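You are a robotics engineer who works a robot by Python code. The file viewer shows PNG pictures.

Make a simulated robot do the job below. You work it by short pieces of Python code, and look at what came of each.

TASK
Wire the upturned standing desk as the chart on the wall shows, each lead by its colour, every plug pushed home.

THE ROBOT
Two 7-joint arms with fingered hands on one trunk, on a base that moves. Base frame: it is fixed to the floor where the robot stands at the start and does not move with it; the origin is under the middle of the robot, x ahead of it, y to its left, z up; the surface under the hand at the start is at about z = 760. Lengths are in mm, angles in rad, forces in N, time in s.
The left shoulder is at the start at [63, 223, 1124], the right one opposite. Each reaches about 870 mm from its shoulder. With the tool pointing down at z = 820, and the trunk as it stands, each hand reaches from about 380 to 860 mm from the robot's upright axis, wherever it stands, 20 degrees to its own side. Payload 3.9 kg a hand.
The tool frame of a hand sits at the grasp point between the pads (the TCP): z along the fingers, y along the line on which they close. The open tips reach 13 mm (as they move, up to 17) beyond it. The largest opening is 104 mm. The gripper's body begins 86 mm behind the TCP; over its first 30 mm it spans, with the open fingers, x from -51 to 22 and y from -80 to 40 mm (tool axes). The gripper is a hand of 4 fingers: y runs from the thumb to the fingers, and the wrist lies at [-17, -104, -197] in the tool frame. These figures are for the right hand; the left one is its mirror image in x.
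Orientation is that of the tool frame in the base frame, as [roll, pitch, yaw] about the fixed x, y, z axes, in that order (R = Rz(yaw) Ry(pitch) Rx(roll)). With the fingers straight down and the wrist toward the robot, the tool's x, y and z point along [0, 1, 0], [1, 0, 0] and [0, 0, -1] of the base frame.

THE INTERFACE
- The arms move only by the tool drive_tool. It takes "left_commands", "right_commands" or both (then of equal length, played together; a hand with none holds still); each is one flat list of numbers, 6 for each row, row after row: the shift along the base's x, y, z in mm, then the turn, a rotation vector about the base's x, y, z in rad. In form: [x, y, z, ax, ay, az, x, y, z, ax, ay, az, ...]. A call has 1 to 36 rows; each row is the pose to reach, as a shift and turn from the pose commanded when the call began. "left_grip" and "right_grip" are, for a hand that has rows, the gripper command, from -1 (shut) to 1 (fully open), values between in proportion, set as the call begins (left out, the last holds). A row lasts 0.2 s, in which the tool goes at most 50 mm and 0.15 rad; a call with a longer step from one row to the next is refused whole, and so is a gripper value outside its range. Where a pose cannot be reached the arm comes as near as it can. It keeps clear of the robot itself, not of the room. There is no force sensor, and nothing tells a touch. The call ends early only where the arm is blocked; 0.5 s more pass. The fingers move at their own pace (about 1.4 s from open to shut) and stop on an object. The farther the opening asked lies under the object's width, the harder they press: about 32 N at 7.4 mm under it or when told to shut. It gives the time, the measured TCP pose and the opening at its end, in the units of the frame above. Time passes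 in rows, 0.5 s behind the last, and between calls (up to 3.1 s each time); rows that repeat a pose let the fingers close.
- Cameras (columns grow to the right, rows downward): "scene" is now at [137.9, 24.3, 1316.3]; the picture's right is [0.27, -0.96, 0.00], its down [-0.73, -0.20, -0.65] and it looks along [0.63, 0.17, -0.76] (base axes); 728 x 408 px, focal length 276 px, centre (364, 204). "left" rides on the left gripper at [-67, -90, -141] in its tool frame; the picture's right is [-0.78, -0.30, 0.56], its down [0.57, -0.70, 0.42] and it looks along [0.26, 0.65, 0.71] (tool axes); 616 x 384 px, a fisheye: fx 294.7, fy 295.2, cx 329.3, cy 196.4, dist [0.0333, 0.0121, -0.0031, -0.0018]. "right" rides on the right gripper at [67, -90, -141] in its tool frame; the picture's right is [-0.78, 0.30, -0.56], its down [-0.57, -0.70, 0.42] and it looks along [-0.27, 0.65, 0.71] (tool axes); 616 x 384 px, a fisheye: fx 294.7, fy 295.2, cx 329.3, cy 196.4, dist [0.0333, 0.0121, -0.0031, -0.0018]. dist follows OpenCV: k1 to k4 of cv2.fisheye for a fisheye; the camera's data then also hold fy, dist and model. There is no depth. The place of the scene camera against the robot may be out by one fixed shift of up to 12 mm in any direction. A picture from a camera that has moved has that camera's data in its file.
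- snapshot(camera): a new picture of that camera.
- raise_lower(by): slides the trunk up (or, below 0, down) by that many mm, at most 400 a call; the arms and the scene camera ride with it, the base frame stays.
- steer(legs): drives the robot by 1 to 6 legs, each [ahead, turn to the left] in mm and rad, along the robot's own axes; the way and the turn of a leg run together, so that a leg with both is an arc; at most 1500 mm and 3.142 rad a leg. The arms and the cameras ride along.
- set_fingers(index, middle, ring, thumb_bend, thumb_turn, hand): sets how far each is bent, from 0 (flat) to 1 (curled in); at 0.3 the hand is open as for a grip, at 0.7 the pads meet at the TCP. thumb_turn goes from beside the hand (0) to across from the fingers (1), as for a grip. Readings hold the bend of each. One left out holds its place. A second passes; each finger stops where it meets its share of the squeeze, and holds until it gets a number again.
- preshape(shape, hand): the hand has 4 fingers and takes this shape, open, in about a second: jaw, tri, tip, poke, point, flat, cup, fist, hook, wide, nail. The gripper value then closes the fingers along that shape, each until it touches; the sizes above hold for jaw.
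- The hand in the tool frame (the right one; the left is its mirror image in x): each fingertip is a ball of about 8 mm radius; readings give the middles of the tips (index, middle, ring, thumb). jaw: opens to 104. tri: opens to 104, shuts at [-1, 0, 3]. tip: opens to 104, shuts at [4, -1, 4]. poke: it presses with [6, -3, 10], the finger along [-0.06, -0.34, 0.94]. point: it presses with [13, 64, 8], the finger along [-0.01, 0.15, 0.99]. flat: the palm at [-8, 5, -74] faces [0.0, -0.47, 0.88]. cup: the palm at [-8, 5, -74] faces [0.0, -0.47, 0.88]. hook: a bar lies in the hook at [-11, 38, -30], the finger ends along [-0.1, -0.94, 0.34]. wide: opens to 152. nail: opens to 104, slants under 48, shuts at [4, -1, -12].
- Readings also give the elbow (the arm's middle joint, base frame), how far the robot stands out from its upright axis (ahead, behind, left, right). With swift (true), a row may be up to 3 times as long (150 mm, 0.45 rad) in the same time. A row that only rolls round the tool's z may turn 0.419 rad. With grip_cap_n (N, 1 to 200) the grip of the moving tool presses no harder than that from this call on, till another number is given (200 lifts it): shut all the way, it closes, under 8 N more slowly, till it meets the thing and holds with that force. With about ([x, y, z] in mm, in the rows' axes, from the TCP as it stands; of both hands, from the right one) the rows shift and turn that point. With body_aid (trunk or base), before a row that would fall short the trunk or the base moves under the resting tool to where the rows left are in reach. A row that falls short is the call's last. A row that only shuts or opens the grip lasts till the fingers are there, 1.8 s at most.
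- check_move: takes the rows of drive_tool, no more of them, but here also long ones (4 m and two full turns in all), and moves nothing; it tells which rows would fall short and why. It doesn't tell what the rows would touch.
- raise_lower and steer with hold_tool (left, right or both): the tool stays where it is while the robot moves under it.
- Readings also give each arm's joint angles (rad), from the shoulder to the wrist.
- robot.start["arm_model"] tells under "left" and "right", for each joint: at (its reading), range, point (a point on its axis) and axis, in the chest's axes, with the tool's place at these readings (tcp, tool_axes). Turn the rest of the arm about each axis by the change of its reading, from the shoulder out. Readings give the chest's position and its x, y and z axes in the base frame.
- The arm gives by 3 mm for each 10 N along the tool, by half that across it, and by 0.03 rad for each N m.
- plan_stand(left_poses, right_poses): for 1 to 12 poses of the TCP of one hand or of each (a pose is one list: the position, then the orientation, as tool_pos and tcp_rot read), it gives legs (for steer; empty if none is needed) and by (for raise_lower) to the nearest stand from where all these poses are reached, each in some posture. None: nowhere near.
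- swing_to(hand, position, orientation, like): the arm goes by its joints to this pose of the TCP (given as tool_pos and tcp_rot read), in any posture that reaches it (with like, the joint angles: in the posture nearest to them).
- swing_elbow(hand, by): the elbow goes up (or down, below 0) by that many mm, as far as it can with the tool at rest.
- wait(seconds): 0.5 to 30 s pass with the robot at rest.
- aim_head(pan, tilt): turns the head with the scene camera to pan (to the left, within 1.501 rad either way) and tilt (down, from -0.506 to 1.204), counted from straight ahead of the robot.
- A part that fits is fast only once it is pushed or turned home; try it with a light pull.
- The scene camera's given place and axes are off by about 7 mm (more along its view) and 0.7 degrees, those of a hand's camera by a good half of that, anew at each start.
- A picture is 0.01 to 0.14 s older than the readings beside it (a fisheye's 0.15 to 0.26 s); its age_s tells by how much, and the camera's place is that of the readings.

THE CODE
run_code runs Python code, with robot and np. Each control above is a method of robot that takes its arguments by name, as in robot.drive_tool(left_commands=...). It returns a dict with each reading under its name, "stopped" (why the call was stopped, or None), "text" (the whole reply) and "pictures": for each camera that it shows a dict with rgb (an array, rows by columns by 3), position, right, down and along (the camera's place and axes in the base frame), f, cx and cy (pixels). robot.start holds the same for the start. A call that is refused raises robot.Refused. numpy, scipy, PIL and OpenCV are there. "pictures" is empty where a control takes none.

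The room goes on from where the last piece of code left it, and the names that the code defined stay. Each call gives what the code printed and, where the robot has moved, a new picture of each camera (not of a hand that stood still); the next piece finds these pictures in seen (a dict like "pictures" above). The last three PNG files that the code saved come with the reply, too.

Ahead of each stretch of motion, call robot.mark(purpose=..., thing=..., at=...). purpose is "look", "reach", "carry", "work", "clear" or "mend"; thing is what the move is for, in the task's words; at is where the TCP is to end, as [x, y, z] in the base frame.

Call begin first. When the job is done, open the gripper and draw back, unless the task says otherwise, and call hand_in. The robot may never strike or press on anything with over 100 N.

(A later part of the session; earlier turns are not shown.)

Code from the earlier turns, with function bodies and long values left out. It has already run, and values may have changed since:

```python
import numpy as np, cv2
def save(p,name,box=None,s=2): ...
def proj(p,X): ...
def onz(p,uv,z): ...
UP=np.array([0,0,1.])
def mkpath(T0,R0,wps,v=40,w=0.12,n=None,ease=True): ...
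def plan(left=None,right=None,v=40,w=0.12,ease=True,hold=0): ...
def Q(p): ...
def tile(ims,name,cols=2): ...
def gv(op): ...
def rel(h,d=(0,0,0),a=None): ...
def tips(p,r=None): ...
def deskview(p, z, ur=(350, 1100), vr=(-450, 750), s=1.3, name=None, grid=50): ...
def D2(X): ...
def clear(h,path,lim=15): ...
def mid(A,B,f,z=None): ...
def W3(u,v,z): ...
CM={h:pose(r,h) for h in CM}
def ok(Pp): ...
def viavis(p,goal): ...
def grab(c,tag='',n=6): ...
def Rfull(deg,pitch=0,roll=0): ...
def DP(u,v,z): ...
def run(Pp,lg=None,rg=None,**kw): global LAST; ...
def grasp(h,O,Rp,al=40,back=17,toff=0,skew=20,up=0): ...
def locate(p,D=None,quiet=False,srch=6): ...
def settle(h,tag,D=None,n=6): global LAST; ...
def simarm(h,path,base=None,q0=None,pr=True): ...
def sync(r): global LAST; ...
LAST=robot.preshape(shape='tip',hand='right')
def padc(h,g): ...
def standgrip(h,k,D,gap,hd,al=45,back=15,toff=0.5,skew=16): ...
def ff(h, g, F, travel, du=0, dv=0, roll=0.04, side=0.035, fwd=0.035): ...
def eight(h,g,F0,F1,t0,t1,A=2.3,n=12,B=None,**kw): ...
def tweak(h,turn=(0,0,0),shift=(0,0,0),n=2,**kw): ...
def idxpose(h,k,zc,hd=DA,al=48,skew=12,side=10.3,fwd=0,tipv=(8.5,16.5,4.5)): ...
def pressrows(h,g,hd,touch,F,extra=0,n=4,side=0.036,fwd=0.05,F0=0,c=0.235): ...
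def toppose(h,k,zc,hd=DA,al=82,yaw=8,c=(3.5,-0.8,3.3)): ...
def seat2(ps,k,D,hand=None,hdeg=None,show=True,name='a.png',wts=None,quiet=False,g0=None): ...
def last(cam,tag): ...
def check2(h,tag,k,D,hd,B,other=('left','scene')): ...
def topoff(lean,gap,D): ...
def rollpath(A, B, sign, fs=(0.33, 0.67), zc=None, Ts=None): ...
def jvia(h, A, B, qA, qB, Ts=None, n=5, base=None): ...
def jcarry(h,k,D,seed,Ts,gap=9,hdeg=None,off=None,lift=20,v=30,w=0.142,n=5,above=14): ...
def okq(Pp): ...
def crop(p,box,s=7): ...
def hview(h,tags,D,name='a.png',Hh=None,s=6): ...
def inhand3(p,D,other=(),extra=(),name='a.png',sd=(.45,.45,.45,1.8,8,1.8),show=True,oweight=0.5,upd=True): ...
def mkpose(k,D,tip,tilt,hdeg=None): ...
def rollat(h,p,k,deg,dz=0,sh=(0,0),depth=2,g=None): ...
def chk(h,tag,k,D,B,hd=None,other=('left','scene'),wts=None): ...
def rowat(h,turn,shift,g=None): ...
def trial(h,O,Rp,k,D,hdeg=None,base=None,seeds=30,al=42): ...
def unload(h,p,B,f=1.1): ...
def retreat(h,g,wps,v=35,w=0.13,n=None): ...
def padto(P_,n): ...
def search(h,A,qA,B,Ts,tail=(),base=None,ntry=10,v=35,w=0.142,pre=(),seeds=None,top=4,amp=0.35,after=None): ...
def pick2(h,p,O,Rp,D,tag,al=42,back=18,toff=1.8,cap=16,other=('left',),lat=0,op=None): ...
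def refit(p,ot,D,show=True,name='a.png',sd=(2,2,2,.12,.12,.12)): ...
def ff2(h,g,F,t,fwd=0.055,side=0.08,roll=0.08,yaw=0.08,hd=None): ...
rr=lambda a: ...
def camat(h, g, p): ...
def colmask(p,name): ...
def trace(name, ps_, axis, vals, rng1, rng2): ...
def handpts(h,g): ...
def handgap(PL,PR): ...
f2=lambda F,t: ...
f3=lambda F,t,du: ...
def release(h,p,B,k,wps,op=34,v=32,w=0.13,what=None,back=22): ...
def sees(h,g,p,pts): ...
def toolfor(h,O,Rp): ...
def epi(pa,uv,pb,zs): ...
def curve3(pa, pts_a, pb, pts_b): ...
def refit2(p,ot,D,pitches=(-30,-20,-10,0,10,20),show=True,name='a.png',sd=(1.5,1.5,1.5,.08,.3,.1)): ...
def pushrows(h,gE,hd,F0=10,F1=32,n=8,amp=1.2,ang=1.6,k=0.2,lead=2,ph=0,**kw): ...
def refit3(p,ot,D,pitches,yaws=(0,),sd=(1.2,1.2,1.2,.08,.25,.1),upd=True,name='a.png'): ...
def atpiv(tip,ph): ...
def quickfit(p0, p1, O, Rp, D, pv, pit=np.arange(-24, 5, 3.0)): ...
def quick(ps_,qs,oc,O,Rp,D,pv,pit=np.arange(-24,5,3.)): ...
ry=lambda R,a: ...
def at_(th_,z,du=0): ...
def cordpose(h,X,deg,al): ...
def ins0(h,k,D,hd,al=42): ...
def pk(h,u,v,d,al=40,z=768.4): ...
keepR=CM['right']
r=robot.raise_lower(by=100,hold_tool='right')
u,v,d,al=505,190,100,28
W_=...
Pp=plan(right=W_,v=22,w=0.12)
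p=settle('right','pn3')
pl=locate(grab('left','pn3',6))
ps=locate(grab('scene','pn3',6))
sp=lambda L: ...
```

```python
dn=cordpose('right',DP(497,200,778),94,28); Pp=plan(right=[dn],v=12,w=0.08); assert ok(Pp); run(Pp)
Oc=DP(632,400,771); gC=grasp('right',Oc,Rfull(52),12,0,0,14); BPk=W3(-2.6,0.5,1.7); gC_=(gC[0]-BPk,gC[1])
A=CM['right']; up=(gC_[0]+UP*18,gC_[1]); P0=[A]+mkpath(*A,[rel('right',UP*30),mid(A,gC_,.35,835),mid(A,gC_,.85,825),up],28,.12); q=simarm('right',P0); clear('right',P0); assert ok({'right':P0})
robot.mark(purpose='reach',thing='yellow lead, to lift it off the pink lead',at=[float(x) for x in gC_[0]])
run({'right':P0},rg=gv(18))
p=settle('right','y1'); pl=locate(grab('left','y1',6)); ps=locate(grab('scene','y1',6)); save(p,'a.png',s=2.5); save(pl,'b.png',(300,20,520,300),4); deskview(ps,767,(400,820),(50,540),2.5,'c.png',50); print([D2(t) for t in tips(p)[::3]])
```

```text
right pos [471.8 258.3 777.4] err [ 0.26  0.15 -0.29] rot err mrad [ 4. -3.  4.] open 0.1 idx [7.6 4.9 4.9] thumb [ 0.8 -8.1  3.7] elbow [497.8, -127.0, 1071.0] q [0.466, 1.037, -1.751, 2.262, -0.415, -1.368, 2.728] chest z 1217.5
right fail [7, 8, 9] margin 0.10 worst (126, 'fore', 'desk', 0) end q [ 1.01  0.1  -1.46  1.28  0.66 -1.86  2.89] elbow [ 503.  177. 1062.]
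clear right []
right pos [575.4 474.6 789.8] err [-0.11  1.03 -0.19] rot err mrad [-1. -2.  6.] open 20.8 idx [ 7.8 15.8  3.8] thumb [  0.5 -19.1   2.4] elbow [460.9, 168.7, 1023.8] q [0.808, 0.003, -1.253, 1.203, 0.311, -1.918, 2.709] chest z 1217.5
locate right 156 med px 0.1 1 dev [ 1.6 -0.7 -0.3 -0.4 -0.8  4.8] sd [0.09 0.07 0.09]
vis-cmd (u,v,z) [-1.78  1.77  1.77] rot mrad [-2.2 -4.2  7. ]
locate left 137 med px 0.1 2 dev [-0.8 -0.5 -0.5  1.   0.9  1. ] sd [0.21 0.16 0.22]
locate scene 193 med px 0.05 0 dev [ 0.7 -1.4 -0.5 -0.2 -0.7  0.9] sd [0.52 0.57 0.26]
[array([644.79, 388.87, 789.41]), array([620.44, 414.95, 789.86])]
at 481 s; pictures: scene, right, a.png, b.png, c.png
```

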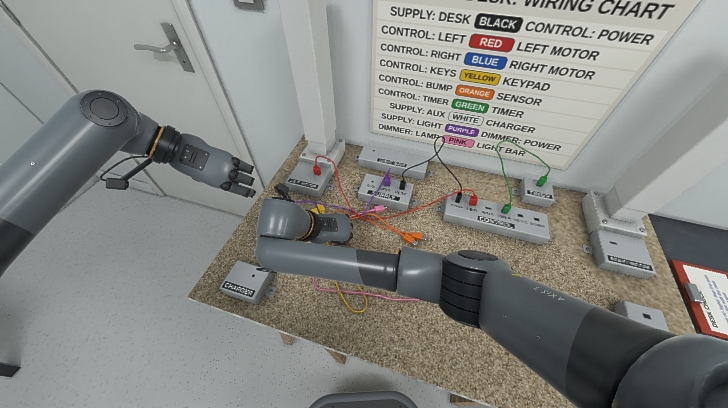

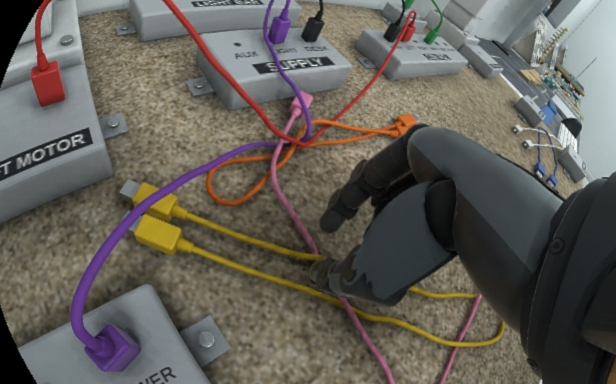

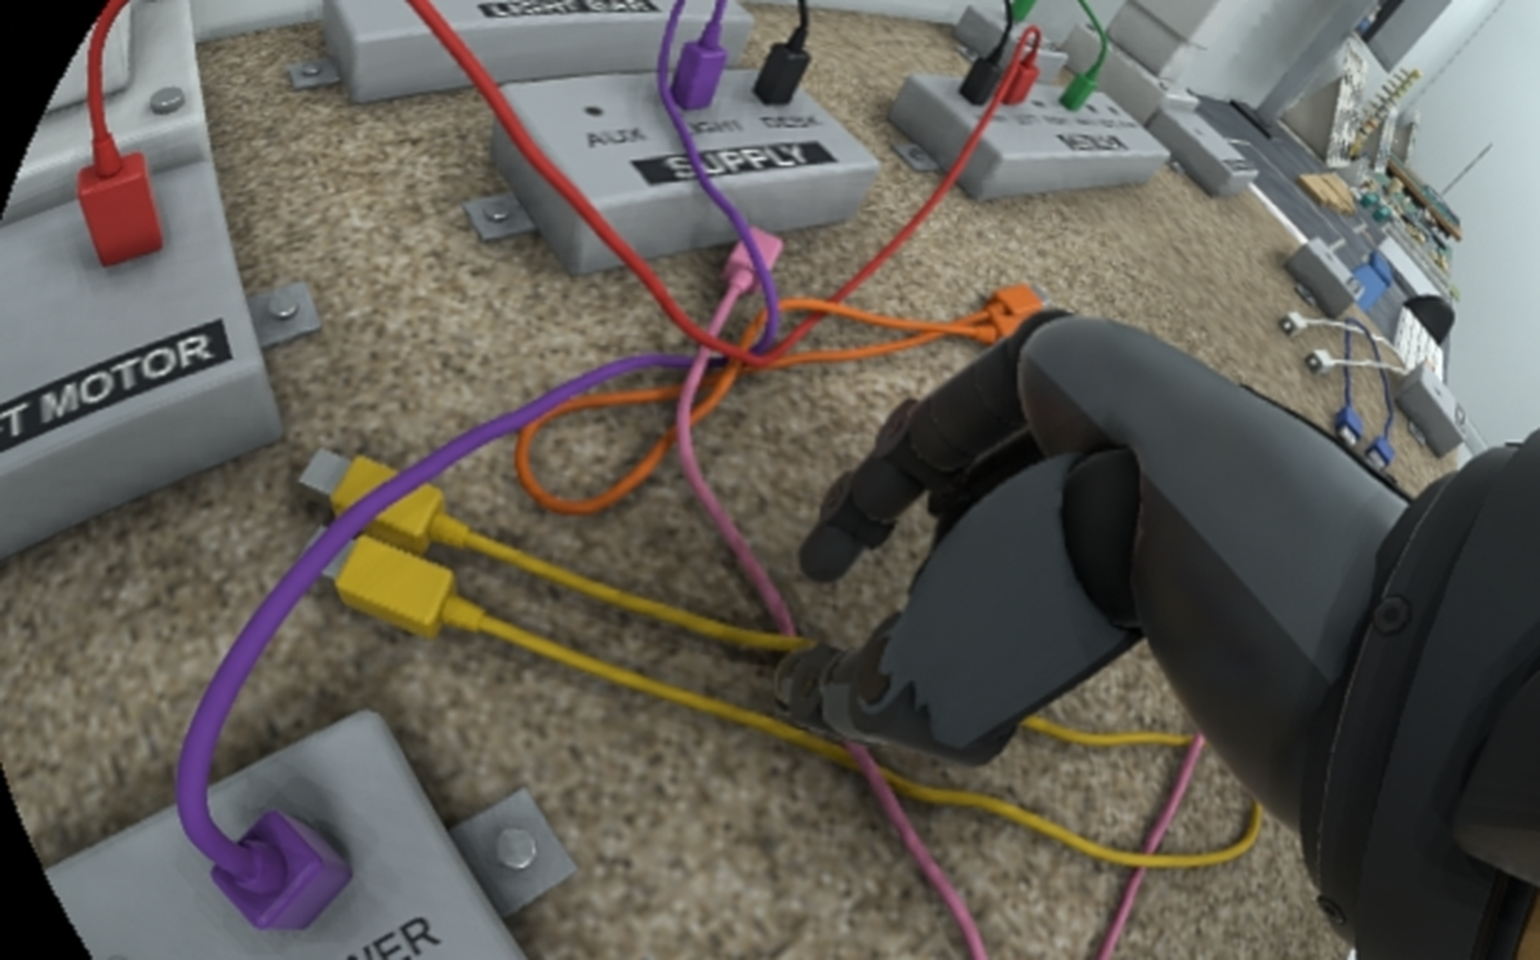

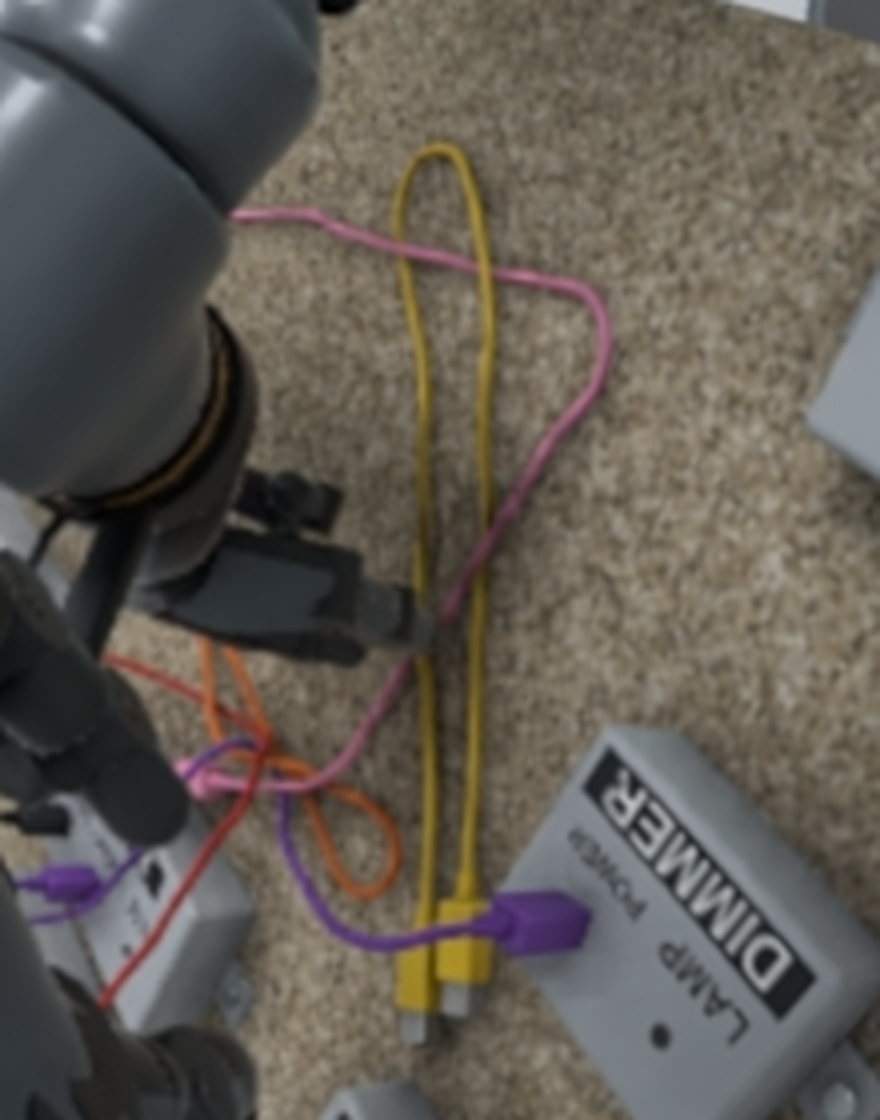

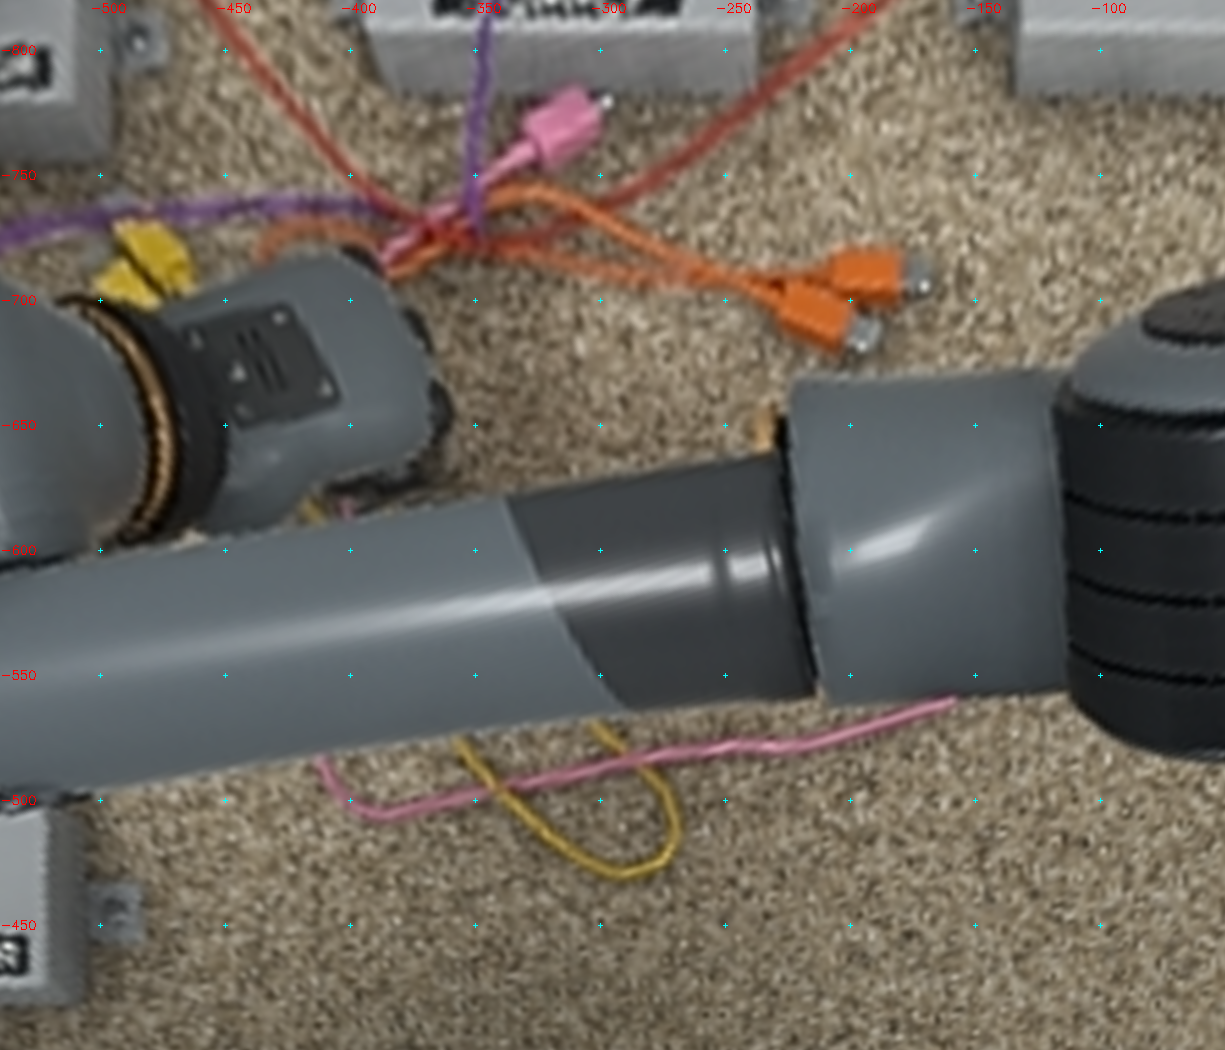

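```python
lp=lambda L:[np.array(x)/4+[300,20] for x in L]
c=curve3(p,np.array([(470,541),(550,572),(640,608),(720,632),(760,640),(795,643)])/2.5-.3,pl,lp([(426,920),(430,850),(431,780),(428,710),(424,660),(422,560),(424,450)]))
c2=curve3(p,np.array([(690,385),(683,440),(700,490),(745,555),(785,620)])/2.5-.3,pl,lp([(260,787),(310,785),(340,770),(370,725),(410,662),(450,610)]))
for z in (766,768,770): print(D2(onz(Q(p),np.array([795,643])/2.5-.3,z)))
```

```text
[187.7 216.1] [701.  460.9 766.8] t 0.3 0.5
[219.7 228.5] [683.5 445.3 765.7] t 1.2 0.3
[255.7 242.9] [662.2 429.7 768.1] t 2.3 0.0
[287.7 252.5] [645.4 414.7 769.3] t 3.2 0.1
[303.7 255.7] [637.9 406.1 769. ] t 3.8 0.3
[317.7 256.9] [632.4 395.9 765.7] t 4.2 0.4
[275.7 153.7] [717.6 378.  774.5] t 0.6 0.0
[272.9 175.7] [703.7 387.7 767.7] t 1.7 0.0
[279.7 195.7] [685.6 393.6 768.8] t 2.5 0.0
[297.7 221.7] [662.9 390.5 762.8] t 3.4 0.2
[313.7 247.7] [640.3 390.3 759.3] t 4.2 0.1
[632.25 395.92 766.  ]
[632.03 397.04 768.  ]
[631.82 398.17 770.  ]
at 481 s; pictures: none, as the robot has not moved
```

```python
gC=grasp('right',DP(642.5,411.3,770.5),Rfull(56),12,0,0,14); g=viavis(p,gC)
Pp=plan(right=[(g[0]+UP*9,g[1]),g],v=9,ease=False); assert ok(Pp); run(Pp,rg=gv(14)); run({'right':[g]},rg=-1,grip_cap_n=10)
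e0=rel('right',W3(-14,-14,28))
robot.mark(purpose='carry',thing='yellow lead off the pink lead',at=[float(x) for x in DP(600,170,790)])
run(plan(right=[rel('right',W3(0,0,14)),e0],v=12))
p=settle('right','y2'); save(p,'a.png',s=2.5)
```

```text
right pos [581.8 484.3 773.3] err [-2.28 -0.26  1.89] rot err mrad [ 3. -6.  6.] open 12.6 idx [ 7.8 11.9  4.7] thumb [  0.3 -14.3   3.1] elbow [463.1, 176.8, 1026.6] q [0.84, -0.009, -1.302, 1.117, 0.339, -1.812, 2.674] chest z 1219.4
right pos [581.7 486.4 775. ] err [-2.38  1.84  3.59] rot err mrad [ 4. -3.  5.] open 0.0 idx [7.2 2.  4.1] thumb [-0.4 -8.8  4.3] elbow [463.1, 176.8, 1026.6] q [0.841, -0.009, -1.299, 1.122, 0.339, -1.812, 2.674] chest z 1219.4
right pos [572.3 469.2 800.5] err [0.31 0.32 1.09] rot err mrad [ 2. -4.  3.] open 0.0 idx [7.3 0.3 3.2] thumb [-2.9 -3.8  3.3] elbow [474.9, 156.5, 1022.5] q [0.801, 0.059, -1.265, 1.307, 0.307, -1.93, 2.674] chest z 1219.8
locate right 161 med px 0.11 2 dev [ 0.7  0.4 -0.3  0.4  0.6  0.6] sd [0.08 0.07 0.08]
vis-cmd (u,v,z) [-1.27  1.85  1.58] rot mrad [ 1.3 -5.3  3.5]
at 487 s; pictures: scene, right, a.png
```

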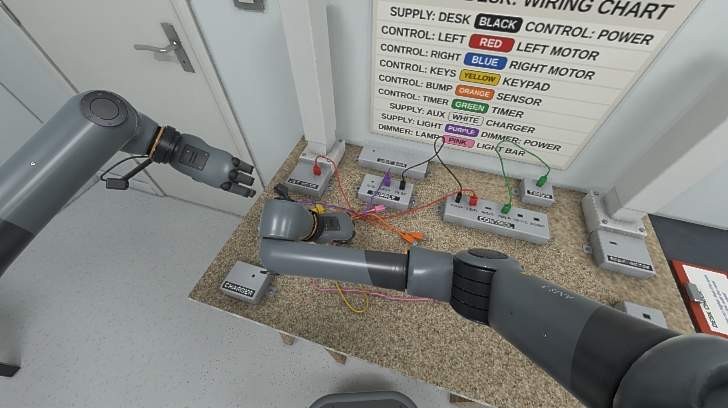

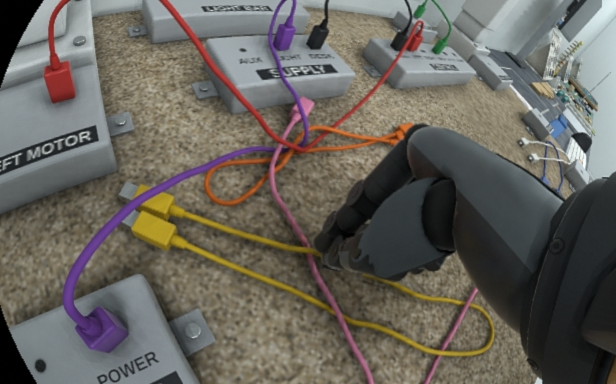

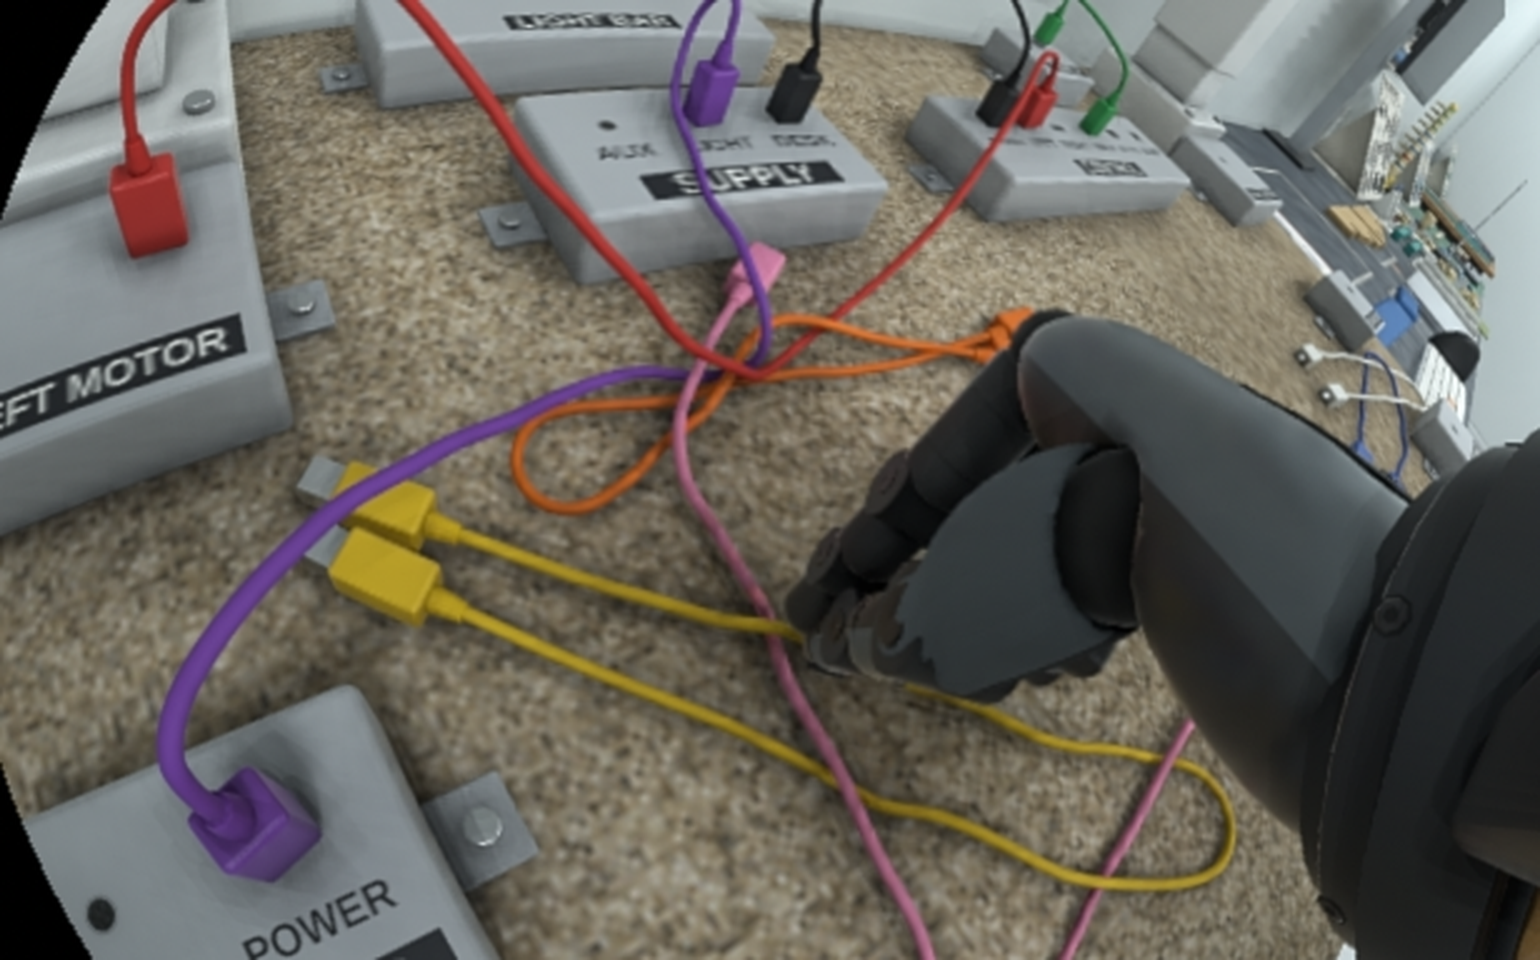

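```python
X=onz(Q(p),np.array([778,628])/2.5-.3,768.3); print(D2(X))
for a,b in (((700,617),(800,637)),((745,580),(800,715))):
    d=onz(Q(p),np.array(b)/2.5,767)-onz(Q(p),np.array(a)/2.5,767); print(np.degrees(np.arctan2(-d[1],-d[0])))
for d,al in ((38,12),(38,25),(42,20),(40,0)):
    gC=grasp('right',X+UP*2.2,Rfull(d),al,0,0,14); g=viavis(p,gC); Pp=plan(right=[(g[0]+UP*12,g[1]),g],v=9,w=.1,ease=False); print(d,al,okq(Pp))
```

```text
[636.02 390.4  768.3 ]
59.20613064763202
-4.162553280210256
38 12 True
38 25 True
42 20 True
40 0 True
at 489 s; pictures: scene
```

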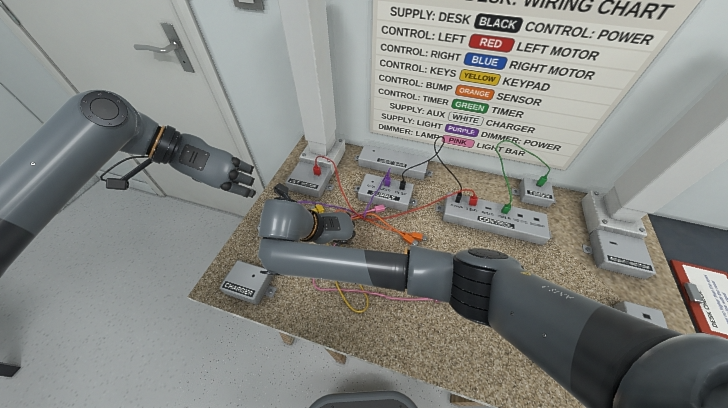

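```python
gC=grasp('right',X+UP*2.0,Rfull(38),8,0,0,14); g=viavis(p,gC)
robot.mark(purpose='mend',thing='yellow lead, pinched again on the crossing',at=[float(x) for x in g[0]])
run(plan(right=[(g[0]+UP*14,g[1]),g],v=8,w=.1,ease=False),rg=gv(11)); run({'right':[g]},rg=-1,grip_cap_n=8)
e0=rel('right',W3(-8,-8,24))
robot.mark(purpose='carry',thing='yellow lead off the pink lead',at=[float(x) for x in DP(600,170,790)])
run(plan(right=[rel('right',W3(0,0,12)),e0],v=8))
p=settle('right','y3'); save(p,'a.png',s=2.5)
```

```text
right pos [577.5 464.7 772.6] err [-1.43  0.71  0.88] rot err mrad [-1. -7.  4.] open 11.7 idx [ 7.8 12.8  3.7] thumb [ -0.2 -13.6   3. ] elbow [461.1, 199.4, 1048.7] q [0.929, -0.066, -1.293, 0.988, 0.599, -1.923, 2.901] chest z 1218.7
right pos [577.9 465.  775.1] err [-1.03  1.01  3.38] rot err mrad [ 2. -5.  5.] open 0.3 idx [7.1 3.8 5.2] thumb [-0.7 -8.6  3.6] elbow [461.1, 199.4, 1048.7] q [0.929, -0.066, -1.292, 0.991, 0.599, -1.925, 2.901] chest z 1218.7
right pos [573.  455.4 795.9] err [0.98 0.37 0.18] rot err mrad [ 0. -6.  4.] open 0.3 idx [6.7 2.2 4.2] thumb [-1.2 -5.3  3.8] elbow [481.7, 186.0, 1049.3] q [0.937, 0.014, -1.299, 1.159, 0.649, -2.005, 2.953] chest z 1218.8
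locate right 191 med px 0.13 1 dev [ 1.6  0.8 -1.3  0.4  0.5  1. ] sd [0.08 0.06 0.07]
vis-cmd (u,v,z) [0.59 2.85 0.08] rot mrad [ 1.5 -5.8  4.1]
at 494 s; pictures: scene, right, a.png
```

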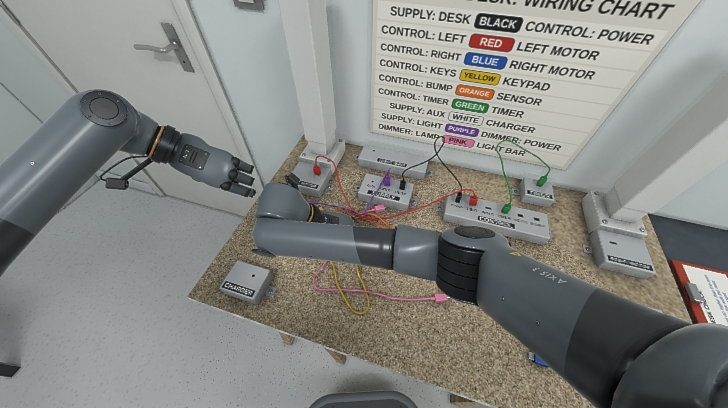

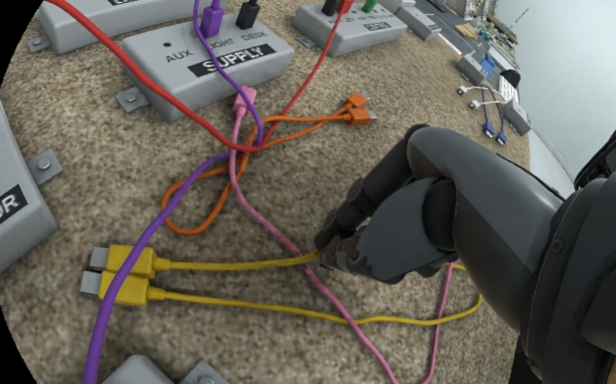

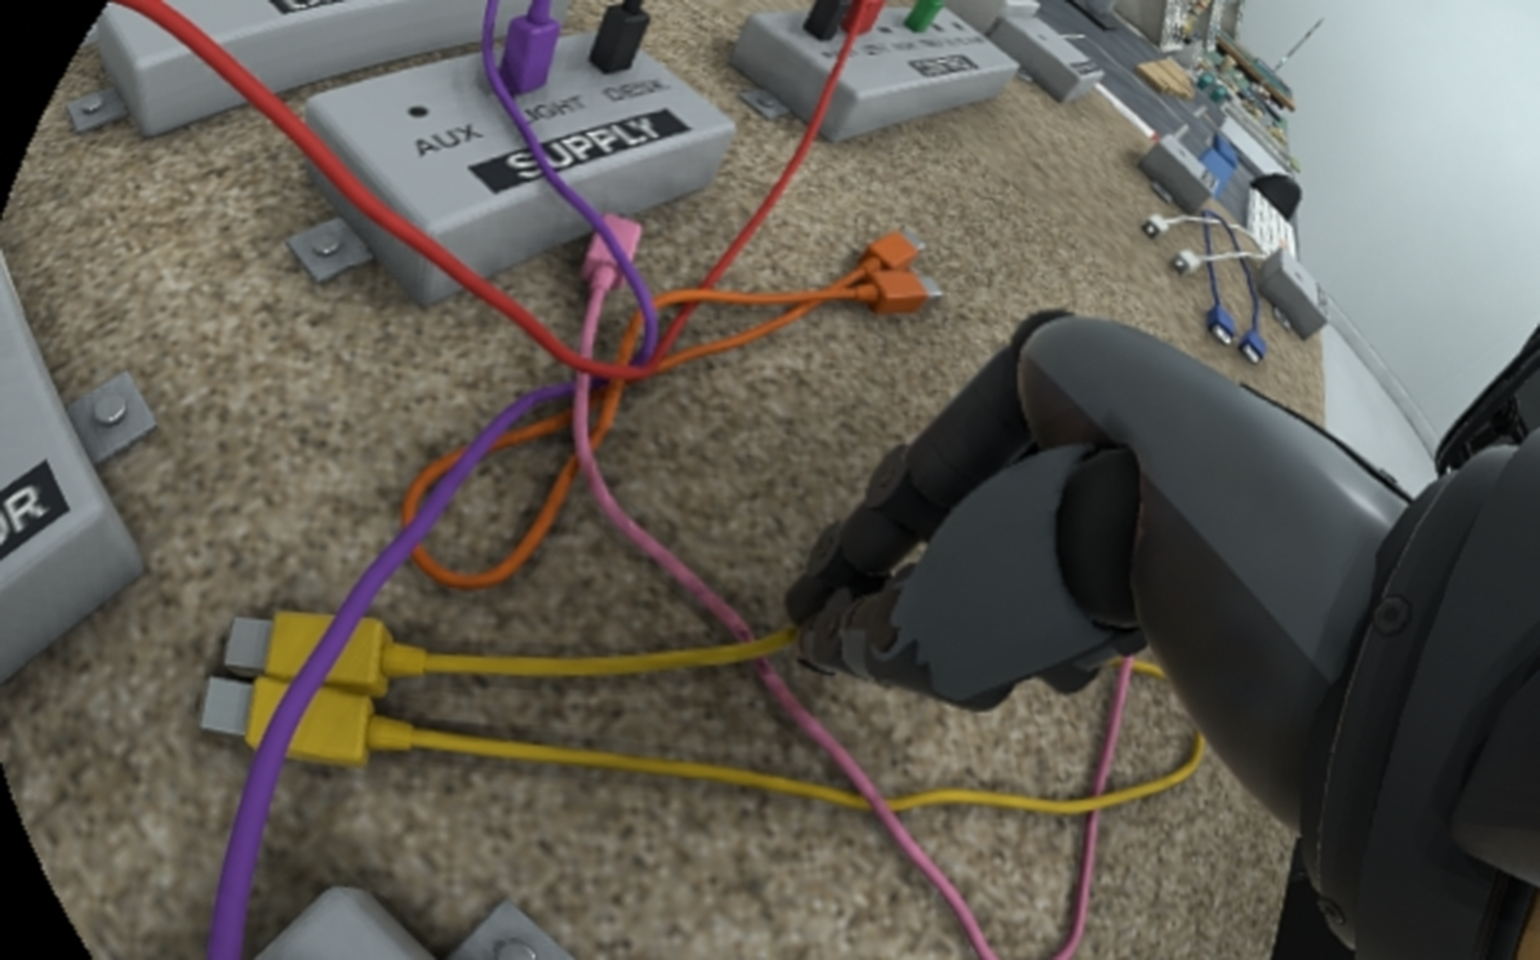

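```python
BPk=W3(-1,2,1)
for d,al in ((60,10),(70,15),(60,30),(75,30)):
    W_=[cordpose('right',DP(600,350,815),48,10),cordpose('right',DP(590,320,870),d,al),cordpose('right',DP(590,260,885),d,al),cordpose('right',DP(585,215,840),d,al),cordpose('right',DP(572,195,785),d,al)]
    Pp=plan(right=W_,v=22,w=0.1); print(d,al,len(Pp['right']),end=' '); simarm('right',Pp['right']); print(okq(Pp))
```

```text
60 10 16 right fail [0, 1, 2, 3, 4, 5, 6, 7, 8, 9, 10, 11, 12, 13, 14, 15] margin 0.10 worst (143, 'fore', 'DIMMER', 0) end q [ 0.69  0.76 -1.56  2.14  0.37 -1.91  2.9 ] elbow [ 537.  -30. 1054.]
: row 2, 3, 4, 5, 8, 9 (row 2: joint 6, 7 at its end (1 is at the shoulder); short by 11.0 mm and 0.035
70 15 17 right fail [0, 1, 2, 3, 4, 5, 6, 7, 8, 9] margin 0.10 worst (143, 'fore', 'DIMMER', 0) end q [ 0.77  0.87 -1.71  2.21  0.24 -1.77  2.9 ] elbow [ 551.  -47. 1082.]
: row 2, 3 (row 2: joint 6, 7 at its end (1 is at the shoulder); short by 11.0 mm and 0.035 rad; anothe
60 30 17 right fail [0, 1, 2, 3, 4, 5, 6, 7, 8, 9, 10, 11] margin 0.10 worst (130, 'fore', 'desk', 16) end q [ 0.32  0.8  -1.41  2.14 -0.21 -1.74  2.9 ] elbow [ 466.  -97. 1012.]
: row 2, 3, 4, 5, 6 (row 2: joint 6, 7 at its end (1 is at the shoulder); short by 12.0 mm and 0.035 ra
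75 30 18 right fail [0, 1, 2, 3, 4, 5] margin 0.10 worst (130, 'fore', 'desk', 17) end q [ 0.52  0.99 -1.63  2.21 -0.2  -1.51  2.9 ] elbow [ 511. -111. 1068.]
: row 2, 3 (row 2: joint 6, 7 at its end (1 is at the shoulder); short by 12.0 mm and 0.035 rad; anothe
at 494 s; pictures: scene
```

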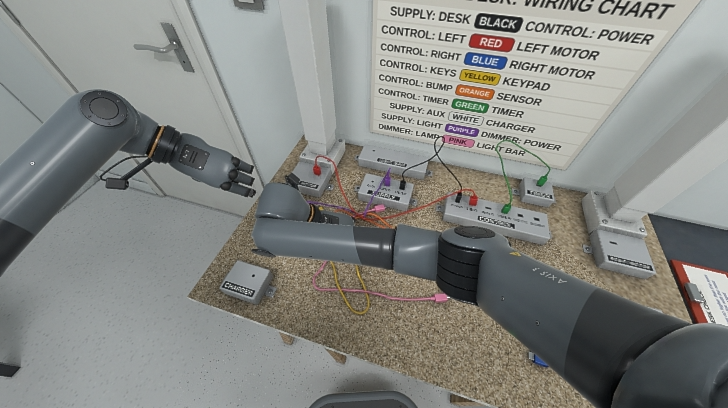

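```python
d,al=70,34
W_=[cordpose('right',DP(612,365,808),56,20),cordpose('right',DP(597,340,830),66,30),cordpose('right',DP(590,310,868),d,al),cordpose('right',DP(590,255,878),d,al),cordpose('right',DP(585,210,845),d,al)]
Pp=plan(right=W_,v=20,w=0.11); r=okq(Pp); print(r); assert r is True; run(Pp)
p=settle('right','y4'); pl=locate(grab('left','y4',6)); save(p,'a.png',s=2.5); save(pl,'b.png',(300,20,520,300),4)
```

```text
True
right pos [552.9 275.9 844.1] err [ 0.13 -0.17 -0.64] rot err mrad [ 3. -1.  6.] open 0.3 idx [6.6 1.  4. ] thumb [-1.2 -5.3  3.8] elbow [442.3, -129.2, 1012.1] q [0.173, 0.852, -1.206, 2.286, -0.319, -1.6, 2.62] chest z 1219.0
locate right 337 med px 0.07 3 dev [ 1.2  3.5  2.   0.9 -1.5 -0. ] sd [0.08 0.07 0.08]
vis-cmd (u,v,z) [-0.94  5.39  3.84] rot mrad [ 4.7 -3.1  5.7]
locate left 203 med px 0.14 2 dev [-0.6 -0.9 -0.3  0.9  0.6  0.6] sd [0.18 0.13 0.19]
at 497 s; pictures: scene, right, a.png, b.png
```

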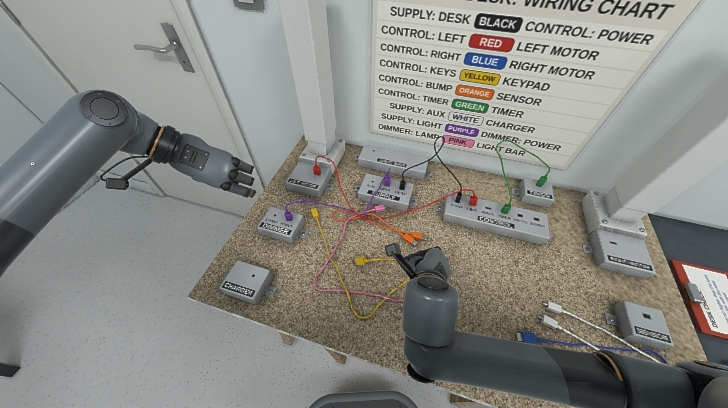

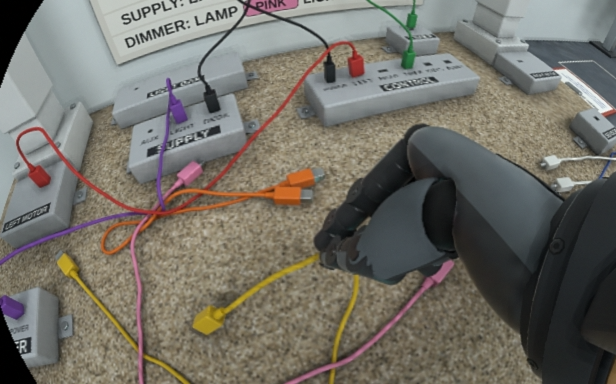

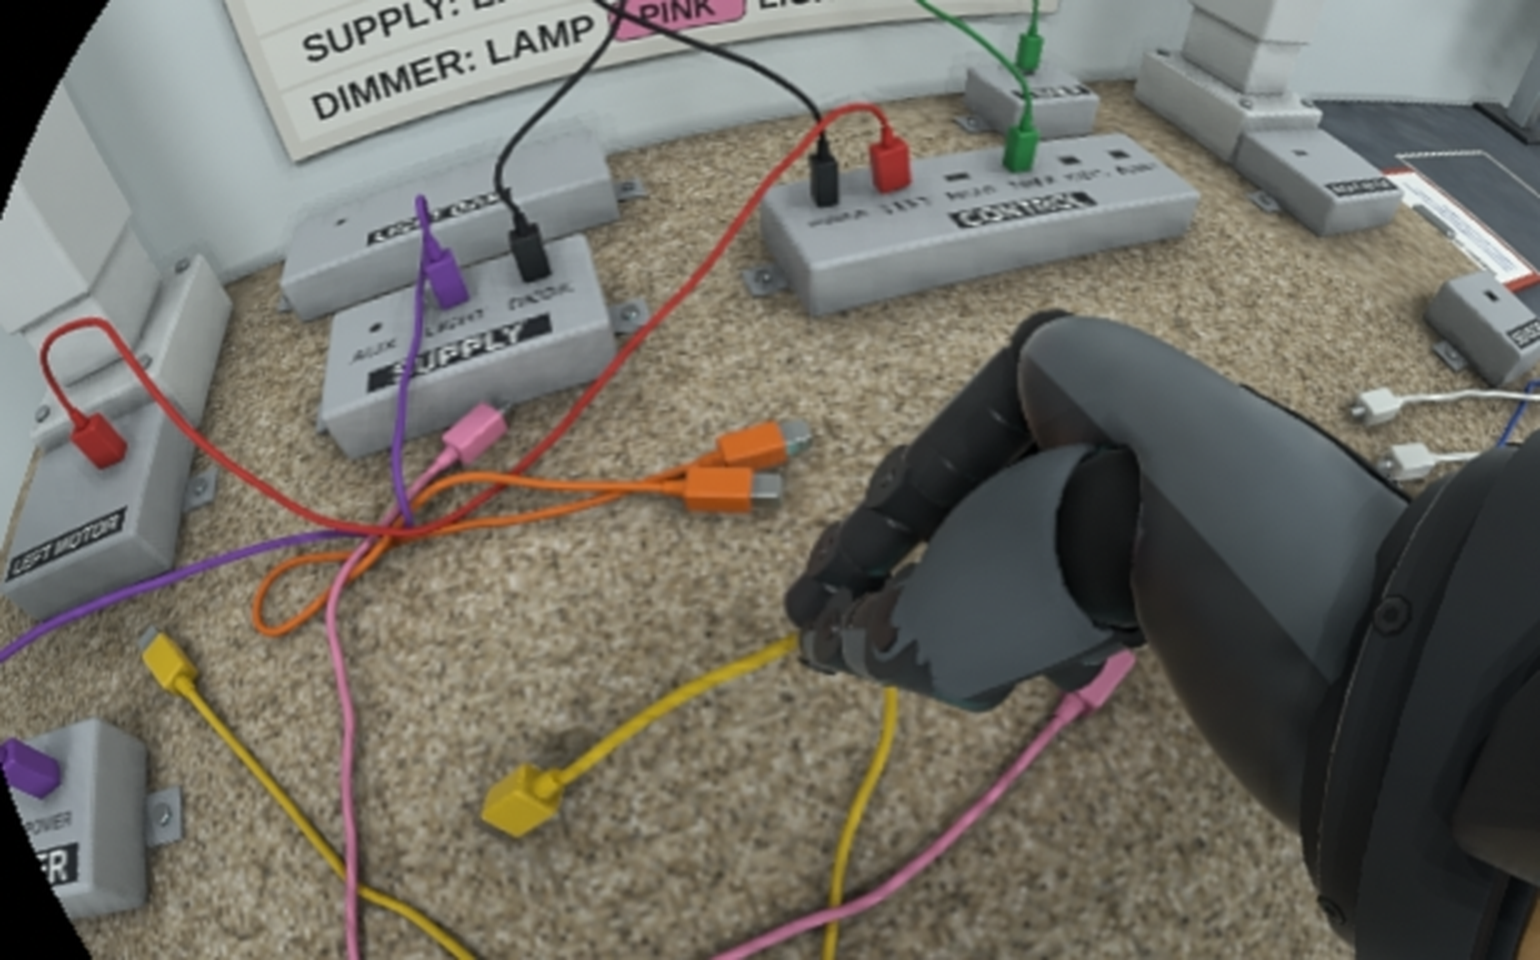

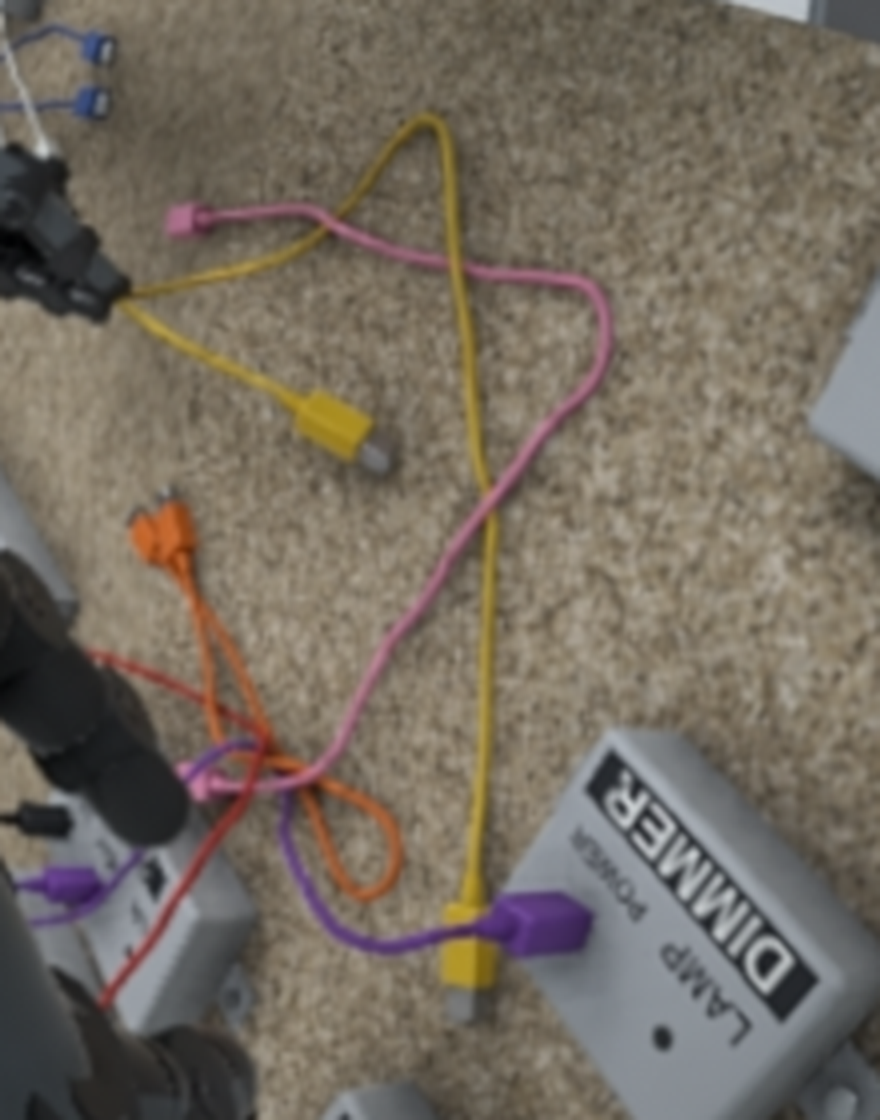

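```python
BPk=W3(-1,4,3)
dn=cordpose('right',DP(590,185,782),70,34); Pp=plan(right=[dn],v=18,w=0.08); assert ok(Pp); run(Pp)
hov=cordpose('right',DP(585,235,850),88,34); P0=[CM['right']]+mkpath(*CM['right'],[rel('right',UP*35),hov],22,.1); assert ok({'right':P0})
robot.mark(purpose='clear',thing='let go of the yellow lead',at=[float(x) for x in hov[0]])
run({'right':P0},rg=gv(26))
p=settle('right','y5'); pl=locate(grab('left','y5',6)); ps=locate(grab('scene','y5',6)); save(p,'a.png',s=2.5); save(pl,'b.png',(300,20,520,300),4); deskview(ps,767,(400,820),(50,540),2.5,'c.png',50)
```

```text
right pos [560.1 249.6 779.4] err [-1.08 -0.33 -0.34] rot err mrad [ 3. -1.  6.] open 0.3 idx [7.3 1.9 3.6] thumb [-1.2 -5.3  3.8] elbow [419.9, -145.2, 1016.4] q [0.068, 0.88, -1.194, 2.126, -0.408, -1.395, 2.688] chest z 1220.2
right pos [551.4 298.1 848. ] err [-0.08 -0.44  0.26] rot err mrad [-2. -0.  2.] open 28.5 idx [ 8.7 19.9  4. ] thumb [  0.1 -23.3   2.5] elbow [452.2, -142.1, 1034.1] q [0.187, 0.949, -1.171, 2.311, -0.257, -1.333, 2.407] chest z 1219.9
locate right 257 med px 0.08 4 dev [-0.8  0.5  0.1  2.5 -0.2 -4.5] sd [0.08 0.09 0.08]
vis-cmd (u,v,z) [-2.75  1.77  1.43] rot mrad [-0.9 -0.4 -2.2]
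locate left 210 med px 0.15 2 dev [-0.5 -0.9 -0.4  1.   0.7  0.7] sd [0.18 0.13 0.19]
locate scene 247 med px 0.06 0 dev [ 0.8 -1.7 -0.6  0.1 -0.6  1. ] sd [0.52 0.48 0.29]
at 502 s; pictures: scene, right, a.png, b.png, c.png
```

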